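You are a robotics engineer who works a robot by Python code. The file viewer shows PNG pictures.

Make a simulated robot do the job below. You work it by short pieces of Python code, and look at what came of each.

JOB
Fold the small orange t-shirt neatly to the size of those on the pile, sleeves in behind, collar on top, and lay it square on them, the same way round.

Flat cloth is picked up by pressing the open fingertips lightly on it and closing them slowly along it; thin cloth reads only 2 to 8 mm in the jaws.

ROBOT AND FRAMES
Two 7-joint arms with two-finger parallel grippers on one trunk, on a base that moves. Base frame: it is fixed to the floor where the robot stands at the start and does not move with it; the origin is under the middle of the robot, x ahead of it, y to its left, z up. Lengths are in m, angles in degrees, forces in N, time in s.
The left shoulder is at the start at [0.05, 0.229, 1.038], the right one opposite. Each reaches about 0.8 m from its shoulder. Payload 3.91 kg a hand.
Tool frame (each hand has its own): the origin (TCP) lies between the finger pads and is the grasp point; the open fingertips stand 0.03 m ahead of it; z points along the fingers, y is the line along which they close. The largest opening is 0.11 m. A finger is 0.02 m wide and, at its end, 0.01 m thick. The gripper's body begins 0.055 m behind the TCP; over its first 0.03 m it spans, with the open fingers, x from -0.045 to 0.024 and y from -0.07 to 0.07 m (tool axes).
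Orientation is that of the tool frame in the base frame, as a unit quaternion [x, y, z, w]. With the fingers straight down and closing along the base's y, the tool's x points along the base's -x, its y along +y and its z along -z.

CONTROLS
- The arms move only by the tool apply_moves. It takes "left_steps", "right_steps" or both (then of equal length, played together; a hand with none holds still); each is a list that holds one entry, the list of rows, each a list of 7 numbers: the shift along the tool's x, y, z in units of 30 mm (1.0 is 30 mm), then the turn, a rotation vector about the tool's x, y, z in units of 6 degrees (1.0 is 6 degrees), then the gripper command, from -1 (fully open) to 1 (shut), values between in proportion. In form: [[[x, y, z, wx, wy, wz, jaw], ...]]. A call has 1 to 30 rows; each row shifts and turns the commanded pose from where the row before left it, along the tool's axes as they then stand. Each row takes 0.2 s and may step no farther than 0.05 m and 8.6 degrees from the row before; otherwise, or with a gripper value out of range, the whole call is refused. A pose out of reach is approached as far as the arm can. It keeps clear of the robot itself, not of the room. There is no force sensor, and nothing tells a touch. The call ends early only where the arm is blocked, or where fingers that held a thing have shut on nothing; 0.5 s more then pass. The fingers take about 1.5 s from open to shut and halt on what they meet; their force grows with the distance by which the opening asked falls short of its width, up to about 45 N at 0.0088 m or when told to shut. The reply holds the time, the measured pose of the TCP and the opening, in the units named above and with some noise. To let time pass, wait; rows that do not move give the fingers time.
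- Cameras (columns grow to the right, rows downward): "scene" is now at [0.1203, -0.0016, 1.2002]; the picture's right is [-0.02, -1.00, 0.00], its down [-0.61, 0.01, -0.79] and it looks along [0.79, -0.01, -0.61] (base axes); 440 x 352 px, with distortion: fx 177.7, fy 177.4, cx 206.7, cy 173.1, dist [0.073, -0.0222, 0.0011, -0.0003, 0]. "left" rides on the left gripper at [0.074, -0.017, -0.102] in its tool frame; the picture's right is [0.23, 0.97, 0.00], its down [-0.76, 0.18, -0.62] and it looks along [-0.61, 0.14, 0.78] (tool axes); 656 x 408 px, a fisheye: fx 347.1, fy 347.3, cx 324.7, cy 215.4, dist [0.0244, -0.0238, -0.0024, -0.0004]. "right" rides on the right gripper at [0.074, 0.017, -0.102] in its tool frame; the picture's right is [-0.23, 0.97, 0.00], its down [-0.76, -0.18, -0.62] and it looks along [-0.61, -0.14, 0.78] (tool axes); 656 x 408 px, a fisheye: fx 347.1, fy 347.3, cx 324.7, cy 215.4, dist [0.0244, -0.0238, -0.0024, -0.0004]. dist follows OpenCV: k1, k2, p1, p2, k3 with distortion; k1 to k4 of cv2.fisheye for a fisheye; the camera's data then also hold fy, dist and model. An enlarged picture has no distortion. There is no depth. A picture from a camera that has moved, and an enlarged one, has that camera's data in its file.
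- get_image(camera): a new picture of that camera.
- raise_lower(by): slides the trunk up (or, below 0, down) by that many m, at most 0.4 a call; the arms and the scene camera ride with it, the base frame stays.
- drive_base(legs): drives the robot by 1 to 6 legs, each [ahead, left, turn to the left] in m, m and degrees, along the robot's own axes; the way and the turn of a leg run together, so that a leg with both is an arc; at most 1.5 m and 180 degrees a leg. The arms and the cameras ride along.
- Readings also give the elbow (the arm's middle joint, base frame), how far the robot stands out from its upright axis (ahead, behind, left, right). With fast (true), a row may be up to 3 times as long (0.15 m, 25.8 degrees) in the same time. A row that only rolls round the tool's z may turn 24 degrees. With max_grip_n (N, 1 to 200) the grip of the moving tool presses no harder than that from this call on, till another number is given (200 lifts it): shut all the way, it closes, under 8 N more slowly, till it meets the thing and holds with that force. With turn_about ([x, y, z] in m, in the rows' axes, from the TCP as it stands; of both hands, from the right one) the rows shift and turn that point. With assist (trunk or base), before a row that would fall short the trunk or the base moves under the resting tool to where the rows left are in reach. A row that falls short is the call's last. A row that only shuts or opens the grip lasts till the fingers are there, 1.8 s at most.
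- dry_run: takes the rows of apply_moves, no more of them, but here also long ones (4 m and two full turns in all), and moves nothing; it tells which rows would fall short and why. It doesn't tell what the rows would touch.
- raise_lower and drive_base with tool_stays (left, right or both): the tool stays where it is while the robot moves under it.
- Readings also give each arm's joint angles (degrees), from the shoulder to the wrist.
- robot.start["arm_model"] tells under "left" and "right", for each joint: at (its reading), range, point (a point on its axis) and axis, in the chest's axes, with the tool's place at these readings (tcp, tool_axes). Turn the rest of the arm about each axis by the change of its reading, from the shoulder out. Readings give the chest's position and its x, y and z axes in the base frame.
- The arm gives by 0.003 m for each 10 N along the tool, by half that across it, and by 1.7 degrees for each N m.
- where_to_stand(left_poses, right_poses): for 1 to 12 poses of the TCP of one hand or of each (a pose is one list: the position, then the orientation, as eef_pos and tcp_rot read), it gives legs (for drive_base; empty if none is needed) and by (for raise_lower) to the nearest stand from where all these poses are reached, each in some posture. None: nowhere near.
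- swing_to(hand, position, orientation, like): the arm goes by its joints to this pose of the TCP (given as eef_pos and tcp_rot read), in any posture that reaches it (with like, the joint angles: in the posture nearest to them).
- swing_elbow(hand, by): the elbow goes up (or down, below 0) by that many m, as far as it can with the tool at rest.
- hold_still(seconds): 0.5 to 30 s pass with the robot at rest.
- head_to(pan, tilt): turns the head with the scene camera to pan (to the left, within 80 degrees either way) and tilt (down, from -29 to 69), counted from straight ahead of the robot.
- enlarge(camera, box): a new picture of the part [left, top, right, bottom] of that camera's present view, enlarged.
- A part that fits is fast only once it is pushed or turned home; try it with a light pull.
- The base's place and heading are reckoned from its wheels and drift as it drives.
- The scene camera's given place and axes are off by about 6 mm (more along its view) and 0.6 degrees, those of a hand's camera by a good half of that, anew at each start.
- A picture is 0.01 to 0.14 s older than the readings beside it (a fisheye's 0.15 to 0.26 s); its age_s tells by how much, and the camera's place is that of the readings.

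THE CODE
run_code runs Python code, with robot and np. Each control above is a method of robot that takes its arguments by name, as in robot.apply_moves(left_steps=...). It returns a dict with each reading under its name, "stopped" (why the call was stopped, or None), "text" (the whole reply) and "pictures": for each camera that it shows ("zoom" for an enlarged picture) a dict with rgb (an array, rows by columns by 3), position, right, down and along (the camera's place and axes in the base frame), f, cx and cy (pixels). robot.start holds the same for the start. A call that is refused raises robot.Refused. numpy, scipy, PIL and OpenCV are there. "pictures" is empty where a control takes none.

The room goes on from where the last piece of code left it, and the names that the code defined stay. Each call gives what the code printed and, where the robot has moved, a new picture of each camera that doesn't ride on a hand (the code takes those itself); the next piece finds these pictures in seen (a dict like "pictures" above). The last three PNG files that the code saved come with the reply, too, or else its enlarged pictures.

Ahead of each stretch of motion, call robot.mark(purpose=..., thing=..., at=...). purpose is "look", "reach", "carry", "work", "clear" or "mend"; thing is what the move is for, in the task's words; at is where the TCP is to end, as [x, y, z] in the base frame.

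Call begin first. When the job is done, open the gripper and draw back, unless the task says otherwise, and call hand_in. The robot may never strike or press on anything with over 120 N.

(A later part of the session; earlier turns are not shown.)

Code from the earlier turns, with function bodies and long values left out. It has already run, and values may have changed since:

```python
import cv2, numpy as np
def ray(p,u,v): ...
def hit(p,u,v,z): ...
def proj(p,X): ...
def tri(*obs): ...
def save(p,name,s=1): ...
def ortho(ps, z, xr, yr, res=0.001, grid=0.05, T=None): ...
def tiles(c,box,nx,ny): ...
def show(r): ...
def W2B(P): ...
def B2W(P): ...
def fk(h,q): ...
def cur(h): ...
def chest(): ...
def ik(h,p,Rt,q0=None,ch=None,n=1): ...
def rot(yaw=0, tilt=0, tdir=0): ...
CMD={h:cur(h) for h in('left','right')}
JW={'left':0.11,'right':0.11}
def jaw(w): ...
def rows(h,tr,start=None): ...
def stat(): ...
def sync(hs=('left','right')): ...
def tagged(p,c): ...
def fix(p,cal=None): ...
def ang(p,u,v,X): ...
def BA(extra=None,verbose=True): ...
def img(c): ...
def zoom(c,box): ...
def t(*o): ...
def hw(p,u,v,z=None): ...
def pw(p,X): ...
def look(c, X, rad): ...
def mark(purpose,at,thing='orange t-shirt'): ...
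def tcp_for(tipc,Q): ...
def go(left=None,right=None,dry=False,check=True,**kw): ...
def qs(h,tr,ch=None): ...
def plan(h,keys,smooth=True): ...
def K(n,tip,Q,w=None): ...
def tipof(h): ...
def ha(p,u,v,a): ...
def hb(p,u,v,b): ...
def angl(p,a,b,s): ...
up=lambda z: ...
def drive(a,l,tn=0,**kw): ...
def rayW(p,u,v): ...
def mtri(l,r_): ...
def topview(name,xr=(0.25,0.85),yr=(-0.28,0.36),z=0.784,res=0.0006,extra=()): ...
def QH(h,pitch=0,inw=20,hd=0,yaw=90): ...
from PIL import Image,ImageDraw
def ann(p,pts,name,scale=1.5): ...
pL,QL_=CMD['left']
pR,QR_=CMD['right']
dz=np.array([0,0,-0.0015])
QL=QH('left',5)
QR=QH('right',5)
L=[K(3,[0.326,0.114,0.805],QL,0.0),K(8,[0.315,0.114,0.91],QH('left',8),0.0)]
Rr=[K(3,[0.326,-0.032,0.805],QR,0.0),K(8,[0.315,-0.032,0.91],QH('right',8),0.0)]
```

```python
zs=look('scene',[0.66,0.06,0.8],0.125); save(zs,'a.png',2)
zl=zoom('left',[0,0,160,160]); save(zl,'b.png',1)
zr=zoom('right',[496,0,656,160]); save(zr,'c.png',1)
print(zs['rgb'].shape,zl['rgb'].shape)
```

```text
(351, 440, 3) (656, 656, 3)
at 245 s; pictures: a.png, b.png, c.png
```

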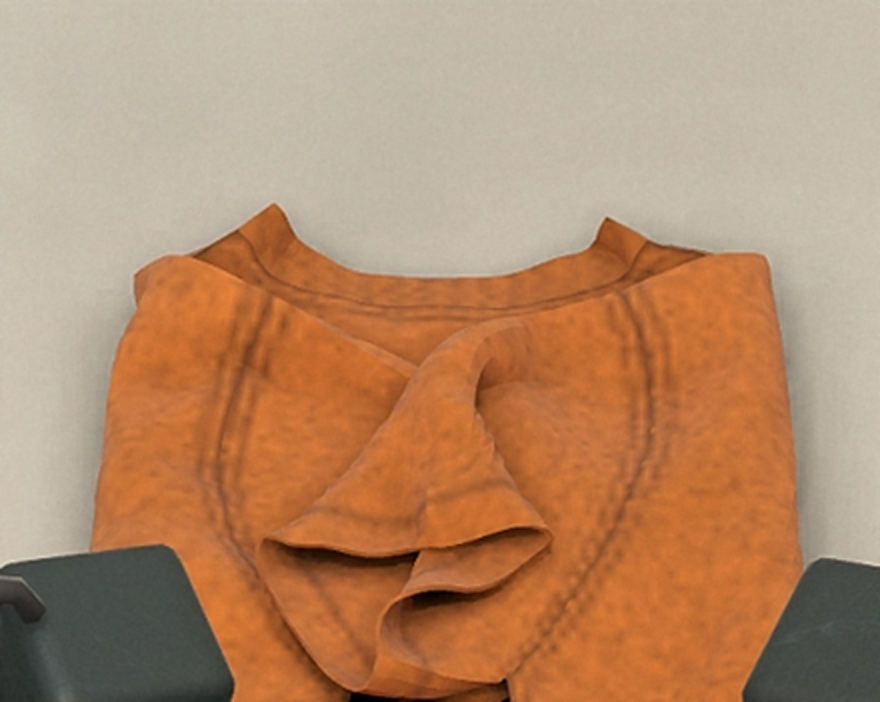

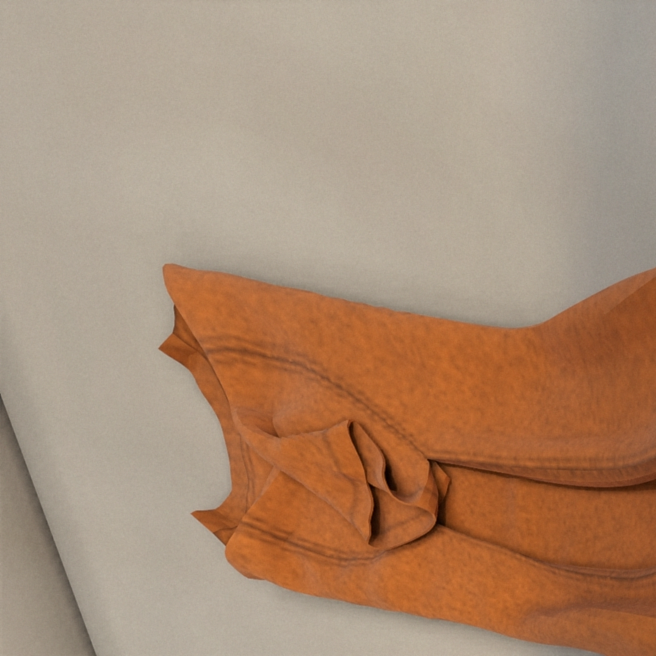

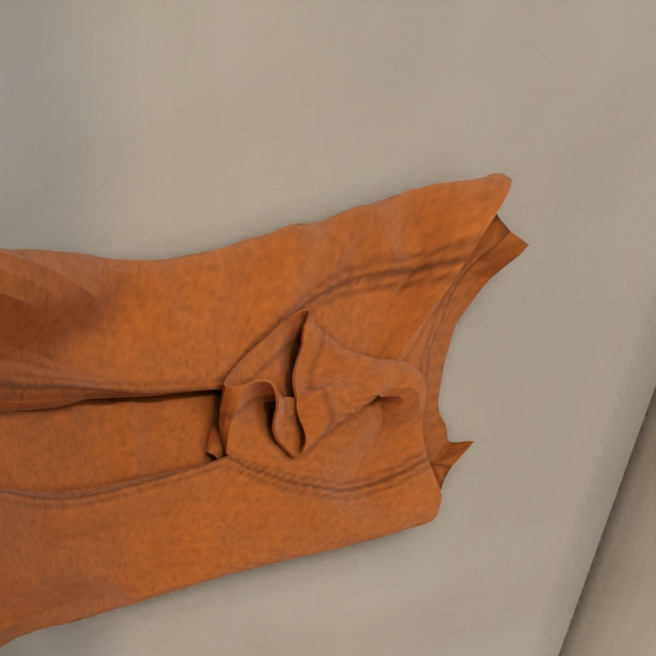

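```python
t((zs,137,102),(zl,192,512),(zr,528,245))
t((zs,304,108),(zl,160,348),(zr,473,442))
t((zs,383,128),(zl,165,265),(zr,438,515))
t((zs,85,128),(zl,226,552),(zr,510,180))
t((zs,68,140),(zl,250,578))
t((zs,275,268),(zl,351,421),(zr,292,457))
t((zs,130,272),(zl,372,545),(zr,307,310))
print(hw(zs,220,138,0.785))
```

```text
[0.7049 0.1089 0.8095] [0.0047 0.0037 0.0043]
[0.7099 0.0126 0.8033] [0.0048 0.0031 0.0045]
[ 0.6945 -0.0311  0.8036] [0.0048 0.0025 0.0048]
[0.6662 0.1315 0.8225] [0.0061 0.0059 0.0043]
[0.7037 0.1501 0.7857] [0.0019 0.0019]
[0.5736 0.0289 0.8131] [0.004  0.0011 0.0048]
[0.5674 0.1014 0.8155] [0.0035 0.0023 0.0021]
[0.7096 0.0617 0.785 ]
at 245 s; pictures: none, as the robot has not moved
```

```python
mark('work',[0.44,0.125,0.99])
L=[K(6,[0.312,0.116,0.972],QH('left',6),0.0)]
Rr=[K(6,[0.312,-0.030,0.972],QH('right',6),0.0)]
go(left=L,right=Rr)
zs=look('scene',[0.55,0.06,0.8],0.2); save(zs,'a.png',2)
save(img('left'),'b.png',1.5)
```

```text
left [0.3096 0.1262 0.999 ] err [ 0.0005 -0.     -0.001 ] 0.2 w 0.0035 q [89.4, 49.5, -89.8, 138.2, -95.8, 70.0, -2.2]
right [ 0.3097 -0.0403  0.9999] err [ 0.0007 -0.     -0.0001] 0.3 w 0.0043 q [102.0, 46.5, -102.5, 138.3, -94.1, 61.8, 2.4]
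t 247.2 chest [-0.0004  0.0351  1.1787] stopped None out [0.36, 0.3, 0.51, 0.51]
at 248 s; pictures: scene, a.png, b.png
```

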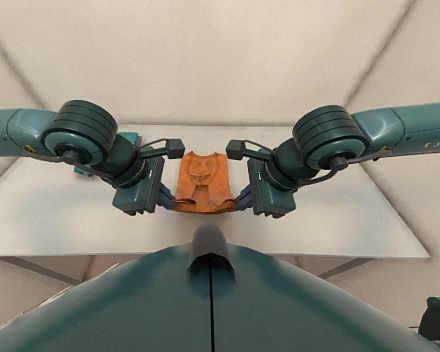

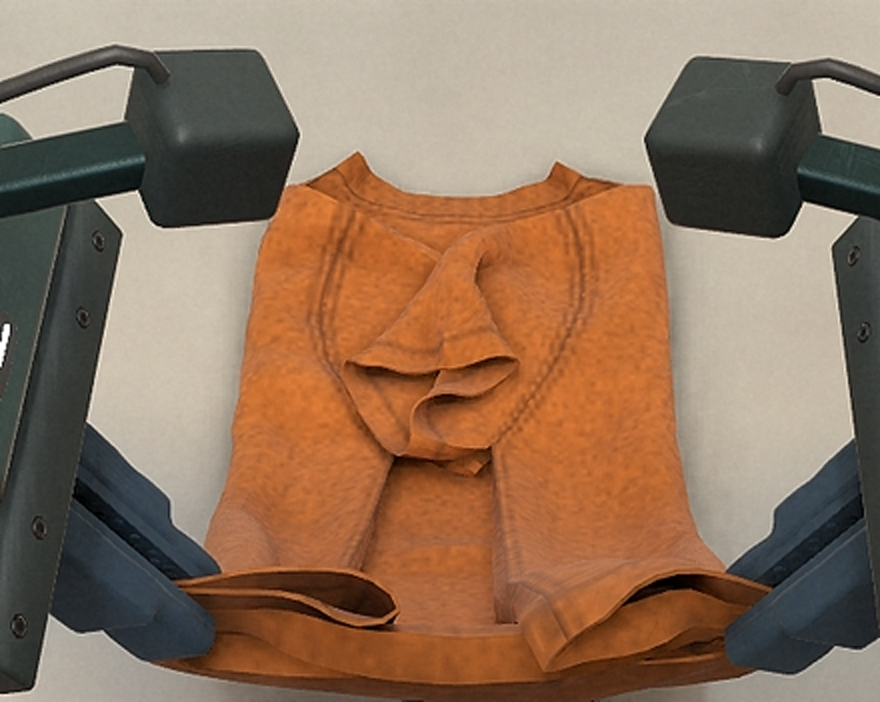

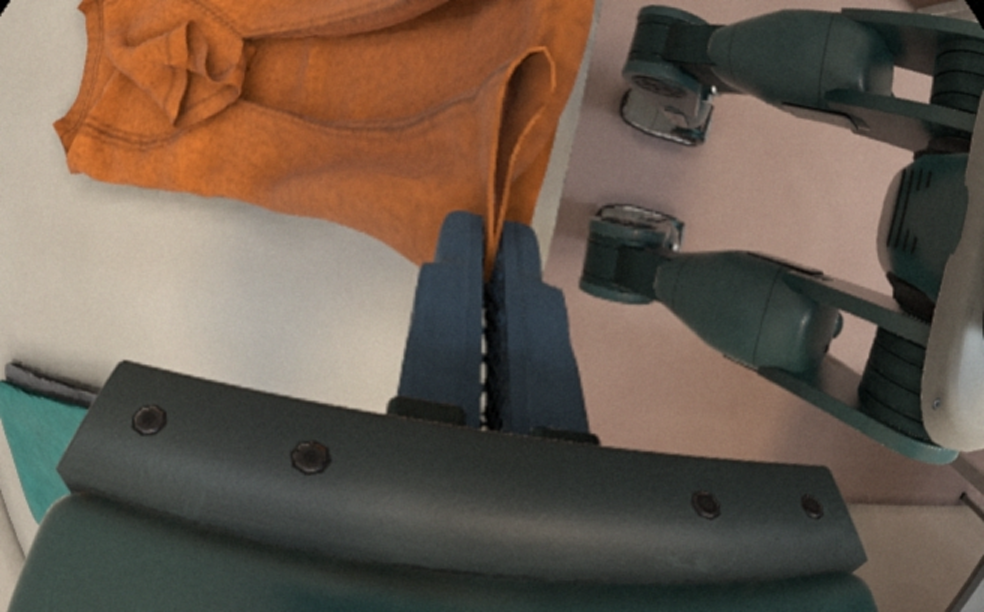

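```python
print(hw(zs,179,76,0.805),hw(zs,278,81,0.803),hw(zs,326,93,0.803))
drive(0.125,0.0,0)
print(tipof('left'),tipof('right'))
zs=look('scene',[0.60,0.055,0.8],0.135); save(zs,'a.png',2)
zl=look('left',[0.60,0.055,0.8],0.135); save(zl,'b.png',1)
zr=look('right',[0.60,0.055,0.8],0.135); save(zr,'c.png',1)
```

```text
[0.6735 0.1069 0.805 ] [0.6718 0.0094 0.803 ] [ 0.6564 -0.037   0.803 ]
left [0.4359 0.1262 0.9992] err [0. 0. 0.] 0.0 w 0.0035 q [89.4, 49.5, -89.8, 138.2, -95.7, 70.0, -2.2]
right [ 0.4354 -0.0397  0.9994] err [0. 0. 0.] 0.0 w 0.0043 q [101.9, 46.4, -102.5, 138.3, -94.2, 61.7, 2.6]
t 249.2 chest [0.1257 0.0359 1.1785] stopped None out [0.36, 0.3, 0.51, 0.51]
[0.4388 0.116  0.9712] [ 0.4383 -0.0296  0.9713]
at 250 s; pictures: scene, a.png, b.png, c.png
```

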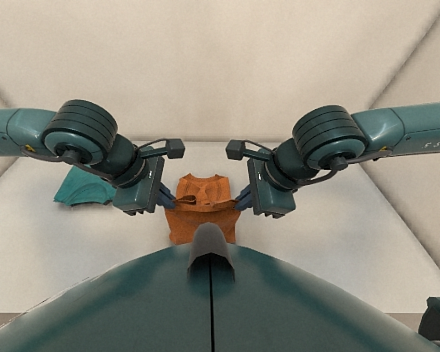

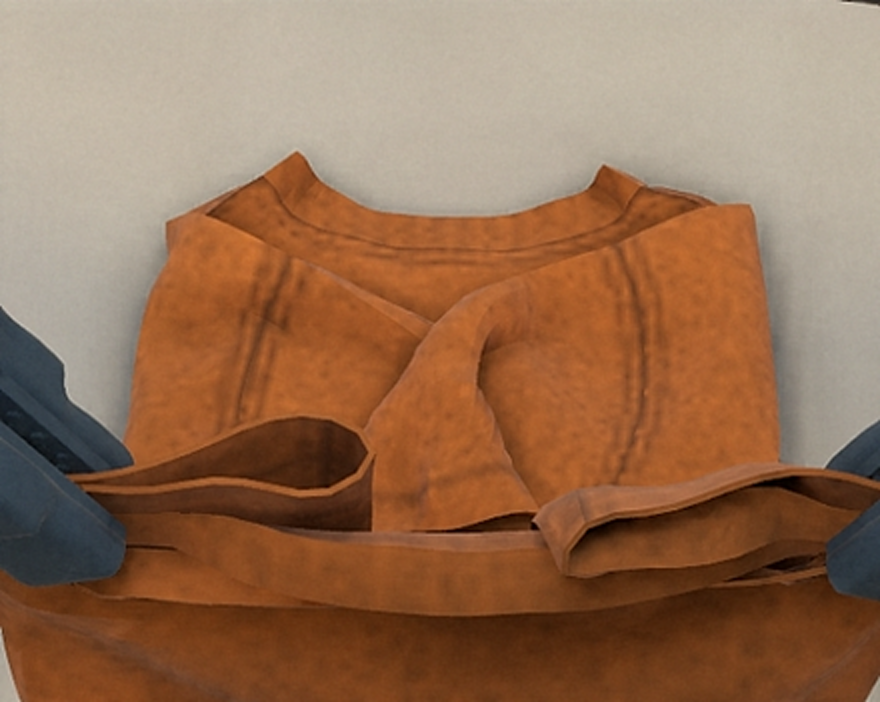

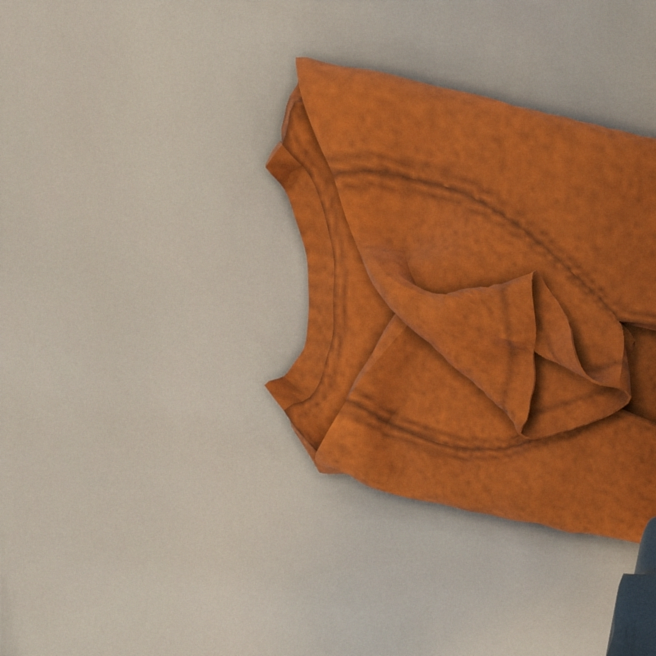

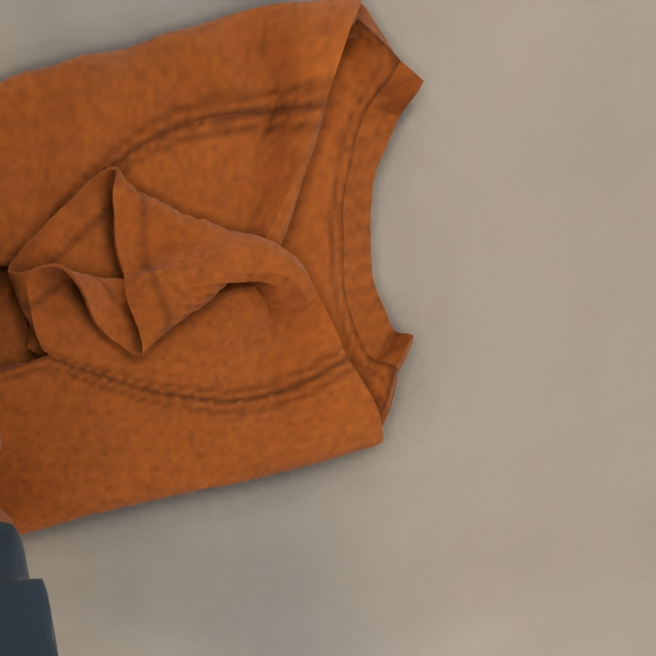

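```python
t((zs,148,76),(zl,265,386),(zr,423,82))
t((zs,302,82),(zl,265,166),(zr,413,335))
t((zs,375,103),(zl,297,58),(zr,382,441))
t((zs,131,88),(zl,286,409),(zr,400,61))
t((zs,321,93),(zl,281,145),(zr,397,367))
t((zs,83,111),(zl,321,472))
t((zs,215,162),(zl,395,315),(zr,281,246))
o=ortho([fix(zs)],0.797,(0.56,0.72),(-0.08,0.19),res=0.0003,grid=0.02,T=W2B);save(o,'a.png')
```

```text
[0.6604 0.1023 0.8215] [0.0016 0.0007 0.0014]
[0.6591 0.009  0.8206] [0.0013 0.0006 0.0012]
[ 0.6502 -0.0356  0.8129] [0.0018 0.0006 0.0013]
[0.6514 0.1115 0.8204] [0.002  0.0011 0.0012]
[ 0.6584 -0.003   0.8114] [0.0014 0.0007 0.0012]
[0.6295 0.1379 0.8264] [0.0015 0.0015]
[0.6018 0.0579 0.8161] [0.002  0.0013 0.0008]
at 250 s; pictures: a.png
```

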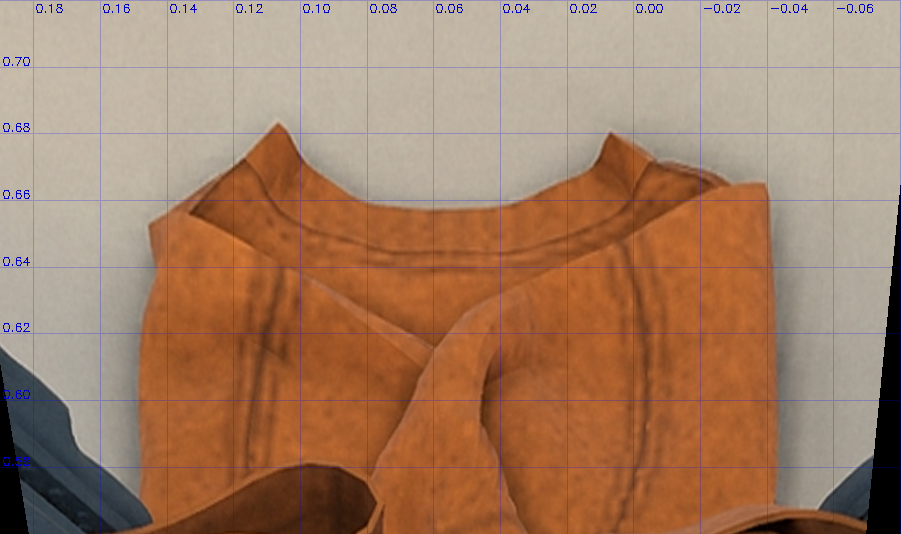

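```python
mark('work',[0.635,0.135,0.865])
def both(keys):
    L=[K(n,[a-da,bc+s/2,z],QH('left',pi,inw,hd),w) for n,a,bc,s,z,da,pi,inw,hd,w in keys]
    Rr=[K(n,[a+da,bc-s/2,z],QH('right',pi,inw,hd),w) for n,a,bc,s,z,da,pi,inw,hd,w in keys]
    return dict(left=L,right=Rr)
ks=[(4,0.505,0.046,0.146,0.958,0.001,-2,20,0,0.0),(4,0.57,0.049,0.146,0.922,0.002,-9,20,0,0.0),(4,0.612,0.052,0.146,0.875,0.003,-14,20,0,0.0),(3,0.626,0.0525,0.146,0.842,0.004,-15,20,0,0.0)]
go(**both(ks))
zs=look('scene',[0.56,0.055,0.8],0.19); save(zs,'a.png',2)
save(img('left'),'b.png',1.5);save(img('right'),'c.png',1.5)
```

```text
left [0.6303 0.1356 0.8693] err [ 0.001  -0.0002  0.0001] 0.3 w 0.0035 q [74.7, 26.6, -90.0, 69.6, -75.4, 76.2, -49.5]
right [ 0.6382 -0.0304  0.8688] err [ 0.001   0.0004 -0.0004] 0.2 w 0.0038 q [80.3, 22.2, -100.1, 66.2, -66.9, 70.9, -49.5]
t 253.2 chest [0.1263 0.036  1.1789] stopped None out [0.61, 0.3, 0.41, 0.4]
at 255 s; pictures: scene, a.png, b.png, c.png
```

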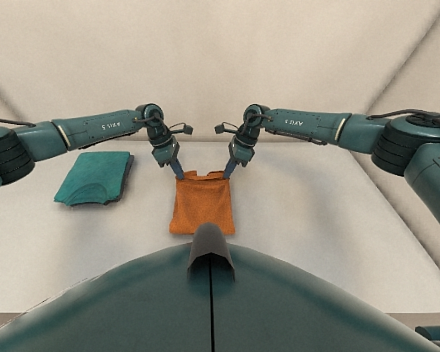

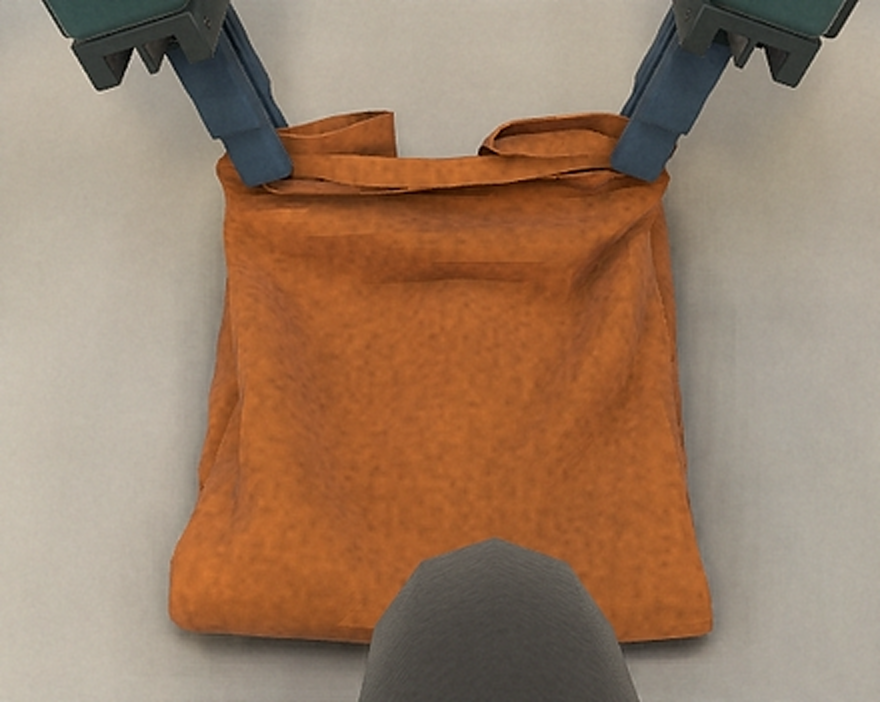

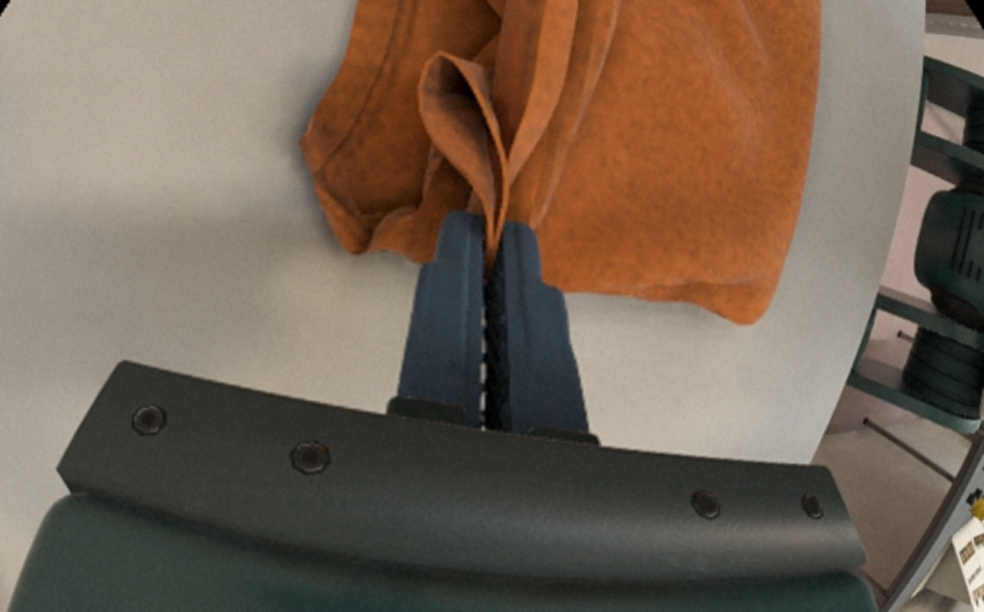

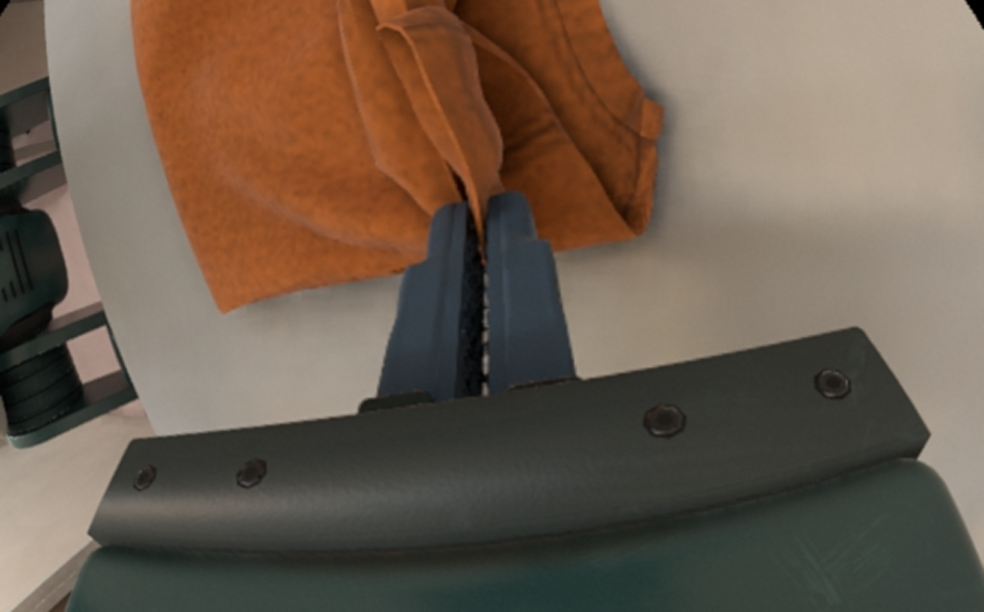

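```python
zl0,zr0=zl,zr
pl=img('left');pr=img('right')
zl=zoom('left',[170,0,410,240]); zr=zoom('right',[240,0,480,240])
save(zl,'b.png',1);save(zr,'c.png',1)
print(zl['rgb'].shape)
o1=ortho([fix(pl)],0.792,(0.40,0.72),(0.02,0.2),res=0.0005,grid=0.02,T=W2B)
o2=ortho([fix(pr)],0.792,(0.40,0.72),(-0.09,0.09),res=0.0005,grid=0.02,T=W2B)
f=lambda o:np.array(o['rgb'] if isinstance(o,dict) else o)
Image.fromarray(np.hstack([f(o1),f(o2)]).astype(np.uint8)).save('a.png')
```

```text
(656, 656, 3)
at 259 s; pictures: b.png, c.png, a.png
```

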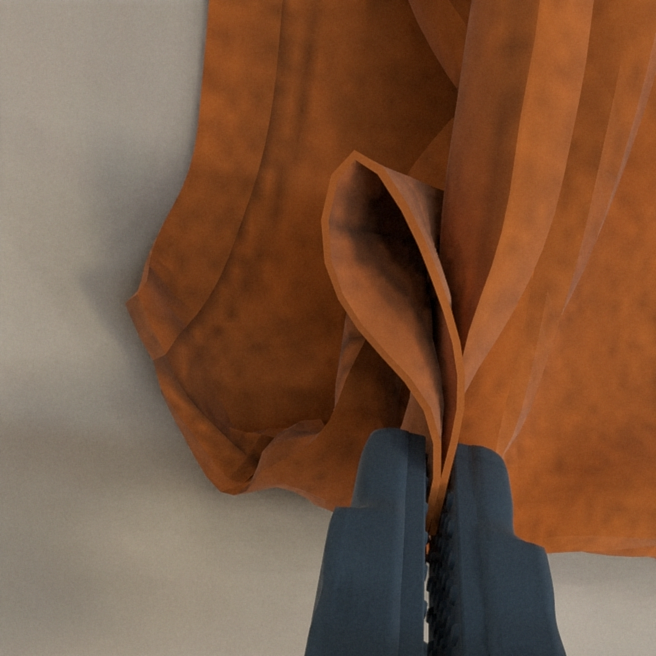

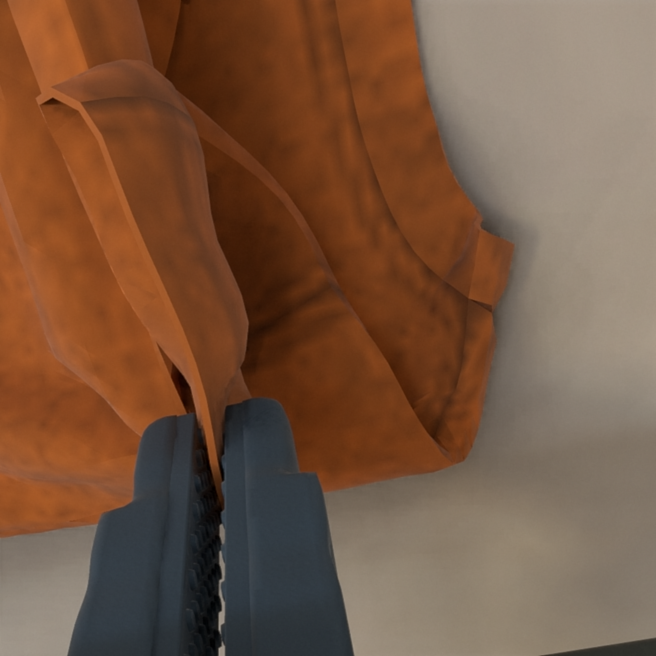

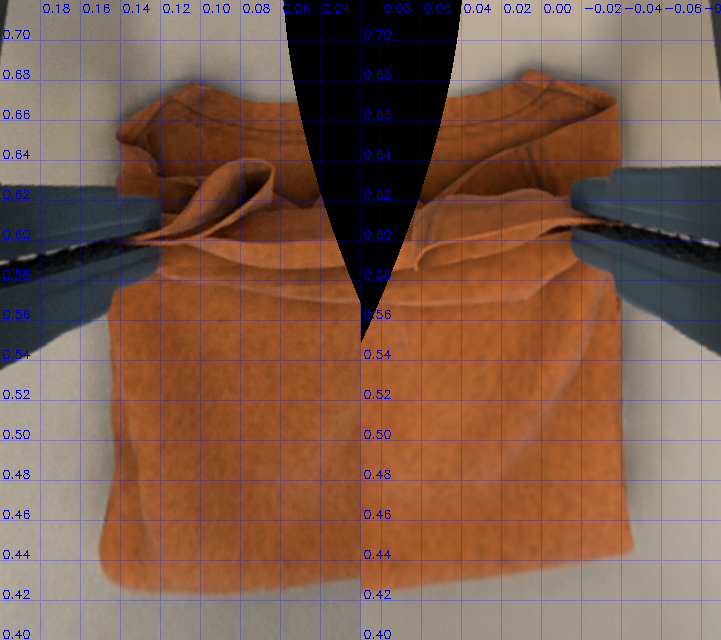

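```python
zs=look('scene',[0.56,0.055,0.8],0.19)
for u,v in((90,315),(150,320),(330,319),(354,316)):print([hw(zs,u,v,z).round(3) for z in(0.785,0.795)])
z2=zoom('left',[430,120,600,290]); z3=zoom('right',[60,110,230,280])
save(z2,'b.png',1);save(z3,'c.png',1)
zp=look('scene',[0.655,0.44,0.81],0.18)
o=ortho([fix(zp)],0.815,(0.48,0.82),(0.29,0.6),res=0.0004,grid=0.02,T=W2B);save(o,'a.png')
```

```text
[array([0.449, 0.148, 0.785]), array([0.446, 0.146, 0.795])]
[array([0.447, 0.103, 0.785]), array([0.443, 0.102, 0.795])]
[array([ 0.451, -0.03 ,  0.785]), array([ 0.447, -0.028,  0.795])]
[array([ 0.453, -0.048,  0.785]), array([ 0.449, -0.046,  0.795])]
at 264 s; pictures: b.png, c.png, a.png
```

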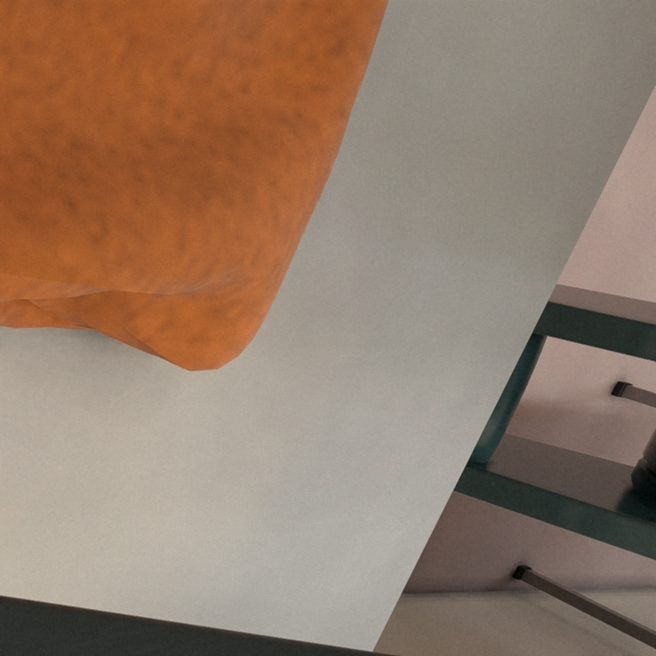

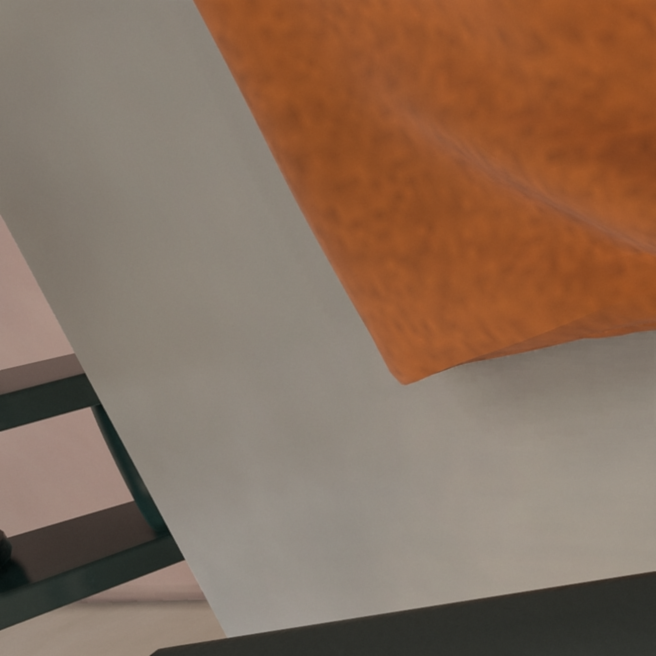

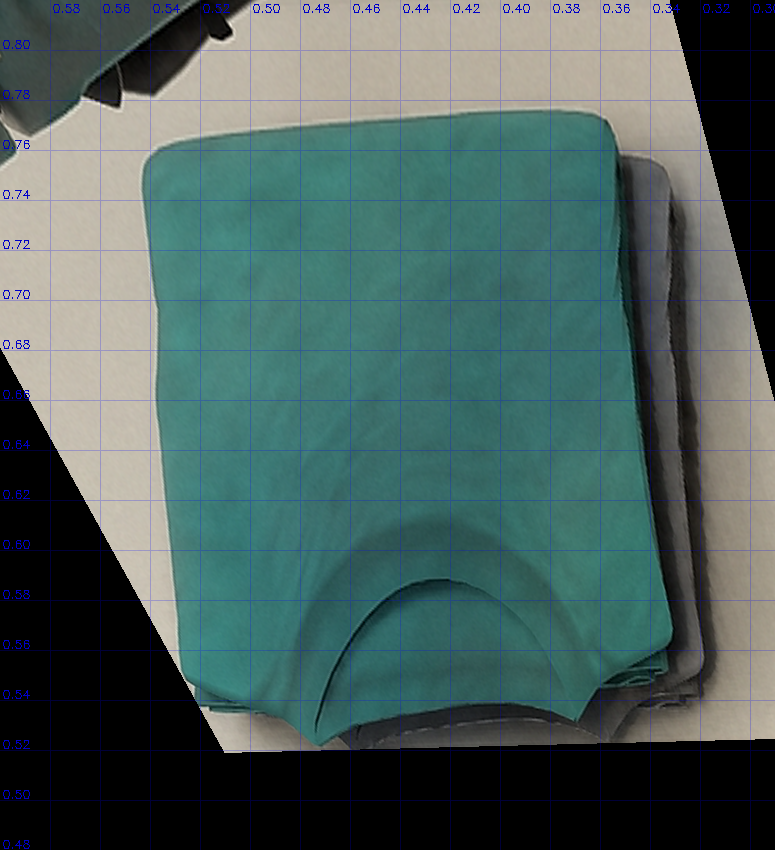

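```python
mark('work',[0.653,0.133,0.845])
ks=[(4,0.637,0.0525,0.146,0.807,0.005,-15,19,0,0.0),(3,0.645,0.0525,0.146,0.806,0.005,-13,18,0,0.024),(4,0.653,0.0525,0.146,0.818,0.0045,-8,14,0,0.058)]
go(**both(ks))
zs=look('scene',[0.56,0.055,0.8],0.17); save(zs,'a.png',2)
zl=zoom('left',[170,0,450,280]); zr=zoom('right',[200,0,480,280])
ann(zl,[[0.6775,0.1255,0.779],[0.6195,0.1255,0.795]],'b.png',1);ann(zr,[[0.6865,-0.0205,0.779],[0.6285,-0.0205,0.795]],'c.png',1)
```

```text
left [0.6535 0.1326 0.847 ] err [ 0.0009 -0.0002  0.0002] 0.3 w 0.0583 q [76.3, 22.5, -95.0, 66.1, -81.3, 71.7, -49.0]
right [ 0.6623 -0.0279  0.8476] err [ 0.0008 -0.0001  0.0008] 0.2 w 0.0583 q [80.7, 17.8, -103.3, 62.3, -73.8, 67.4, -48.6]
t 267.2 chest [0.1263 0.0359 1.1781] stopped None out [0.61, 0.3, 0.39, 0.38]
at 267 s; pictures: scene, a.png, b.png, c.png
```

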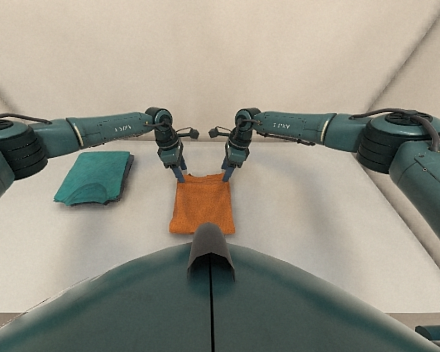

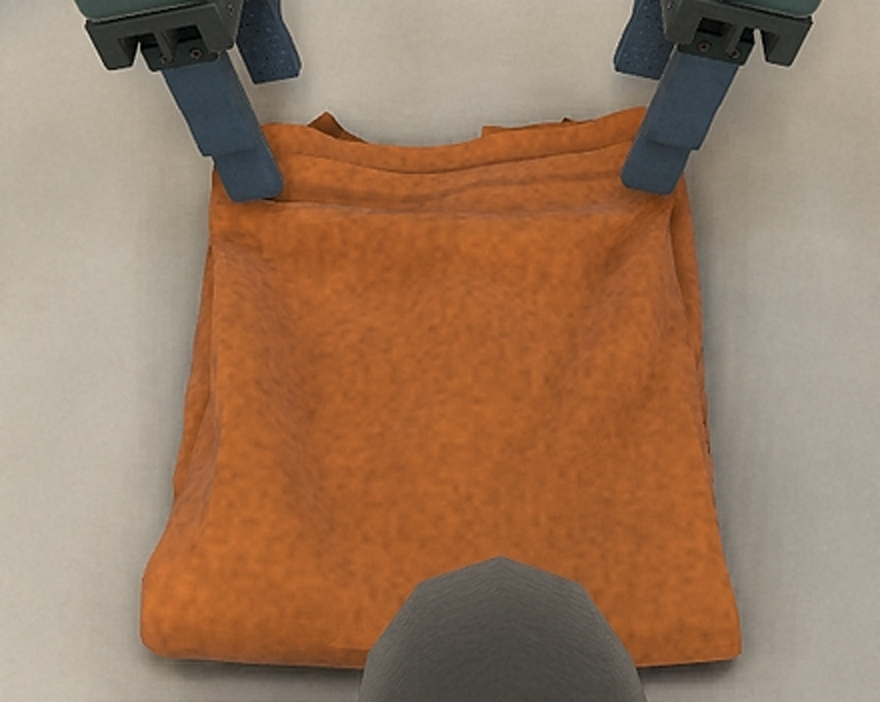

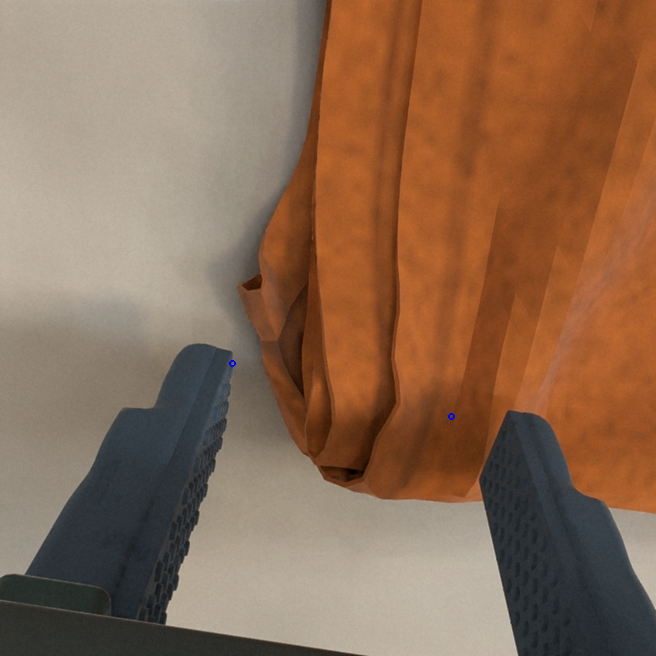

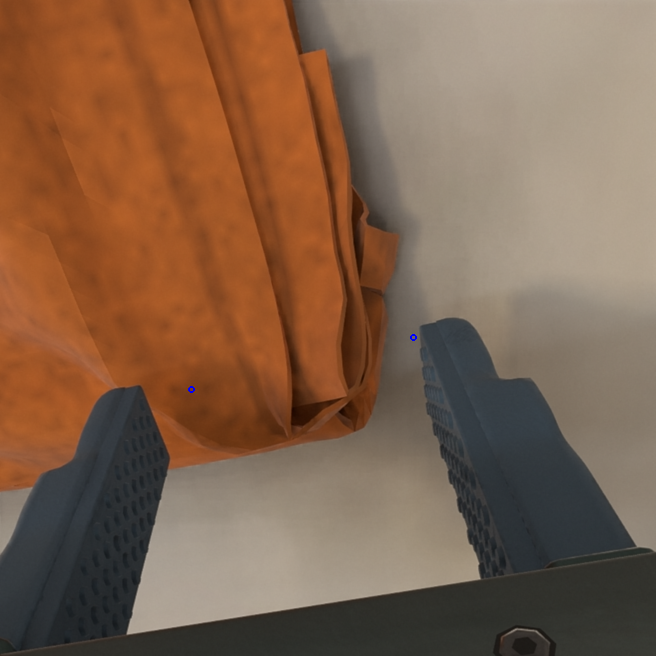

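```python
mark('reach',[0.63,0.133,0.812])
ks=[(3,0.653,0.0525,0.146,0.793,0.0045,-7,14,0,0.058),(3,0.653,0.0525,0.146,0.7835,0.0045,-7,14,0,0.058),(8,0.632,0.0525,0.146,0.7828,0.0045,-12,14,0,0.012),(3,0.631,0.0525,0.146,0.7828,0.0045,-12,14,0,0.0),(1,0.631,0.0525,0.146,0.7828,0.0045,-12,14,0,0.0)]
r=go(**both(ks),smooth=False)
zs=look('scene',[0.56,0.055,0.8],0.17); save(zs,'a.png',2)
zl=zoom('left',[170,0,450,280]); zr=zoom('right',[200,0,480,280]);save(zl,'b.png',1);save(zr,'c.png',1)
```

```text
left [0.6343 0.1325 0.8146] err [ 0.0018 -0.0003  0.0033] 0.6 w 0.0078 q [72.6, 21.8, -95.4, 64.3, -80.5, 71.5, -50.3]
right [ 0.6427 -0.0271  0.8162] err [0.0011 0.0006 0.0049] 0.7 w 0.007 q [76.7, 17.0, -103.2, 60.3, -72.7, 67.7, -50.0]
t 276.5 chest [0.1254 0.0359 1.1783] stopped None out [0.61, 0.3, 0.39, 0.37]
at 277 s; pictures: scene, a.png, b.png, c.png
```

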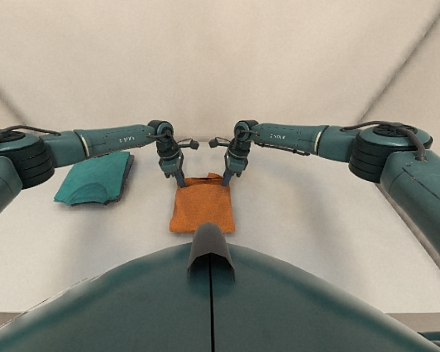

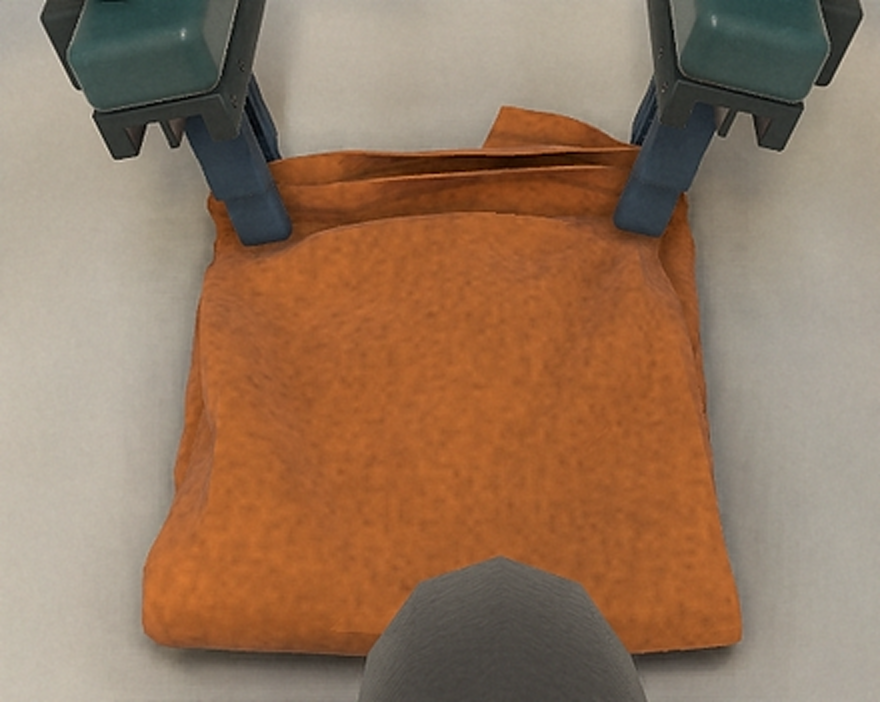

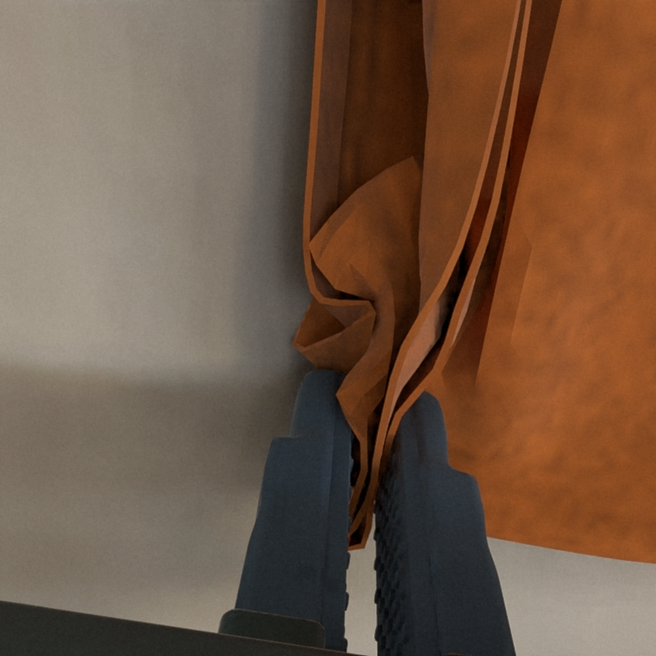

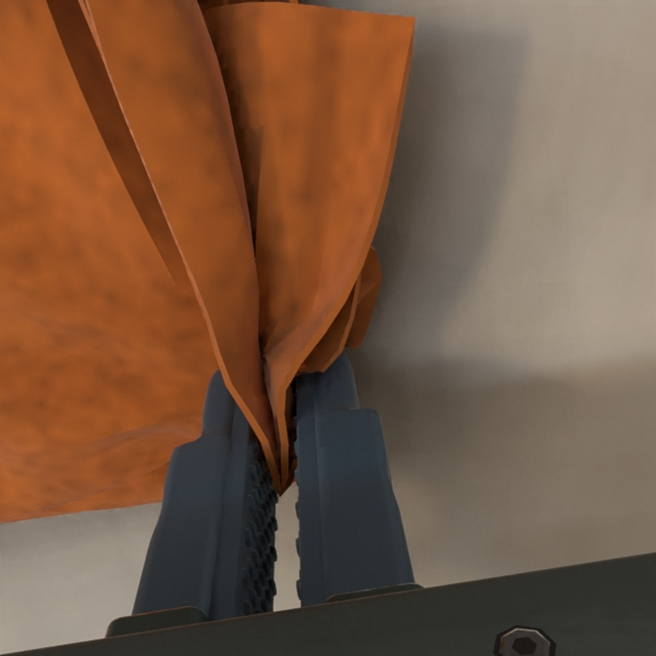

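```python
mark('carry',[0.47,0.133,1.06])
ks=[(4,0.620,0.0525,0.145,0.835,0.0045,-12,14,0,0.0),(5,0.565,0.0525,0.145,0.925,0.003,-6,14,0,0.0)]
r=go(**both(ks))
zs=look('scene',[0.53,0.055,0.85],0.18); save(zs,'a.png',2)
save(img('left'),'b.png',1.5);save(img('right'),'c.png',1.5)
```

```text
left [0.5662 0.1322 0.9543] err [ 0.0012 -0.0001  0.0004] 0.4 w 0.0075 q [85.5, 36.5, -91.8, 99.9, -82.2, 76.4, -27.9]
right [ 0.5721 -0.028   0.9539] err [ 0.0011 -0.0007 -0.    ] 0.2 w 0.0067 q [94.7, 31.4, -103.9, 97.6, -75.5, 68.0, -26.6]
t 278.9 chest [0.1266 0.0355 1.1803] stopped None out [0.51, 0.3, 0.46, 0.44]
at 279 s; pictures: scene, a.png, b.png, c.png
```

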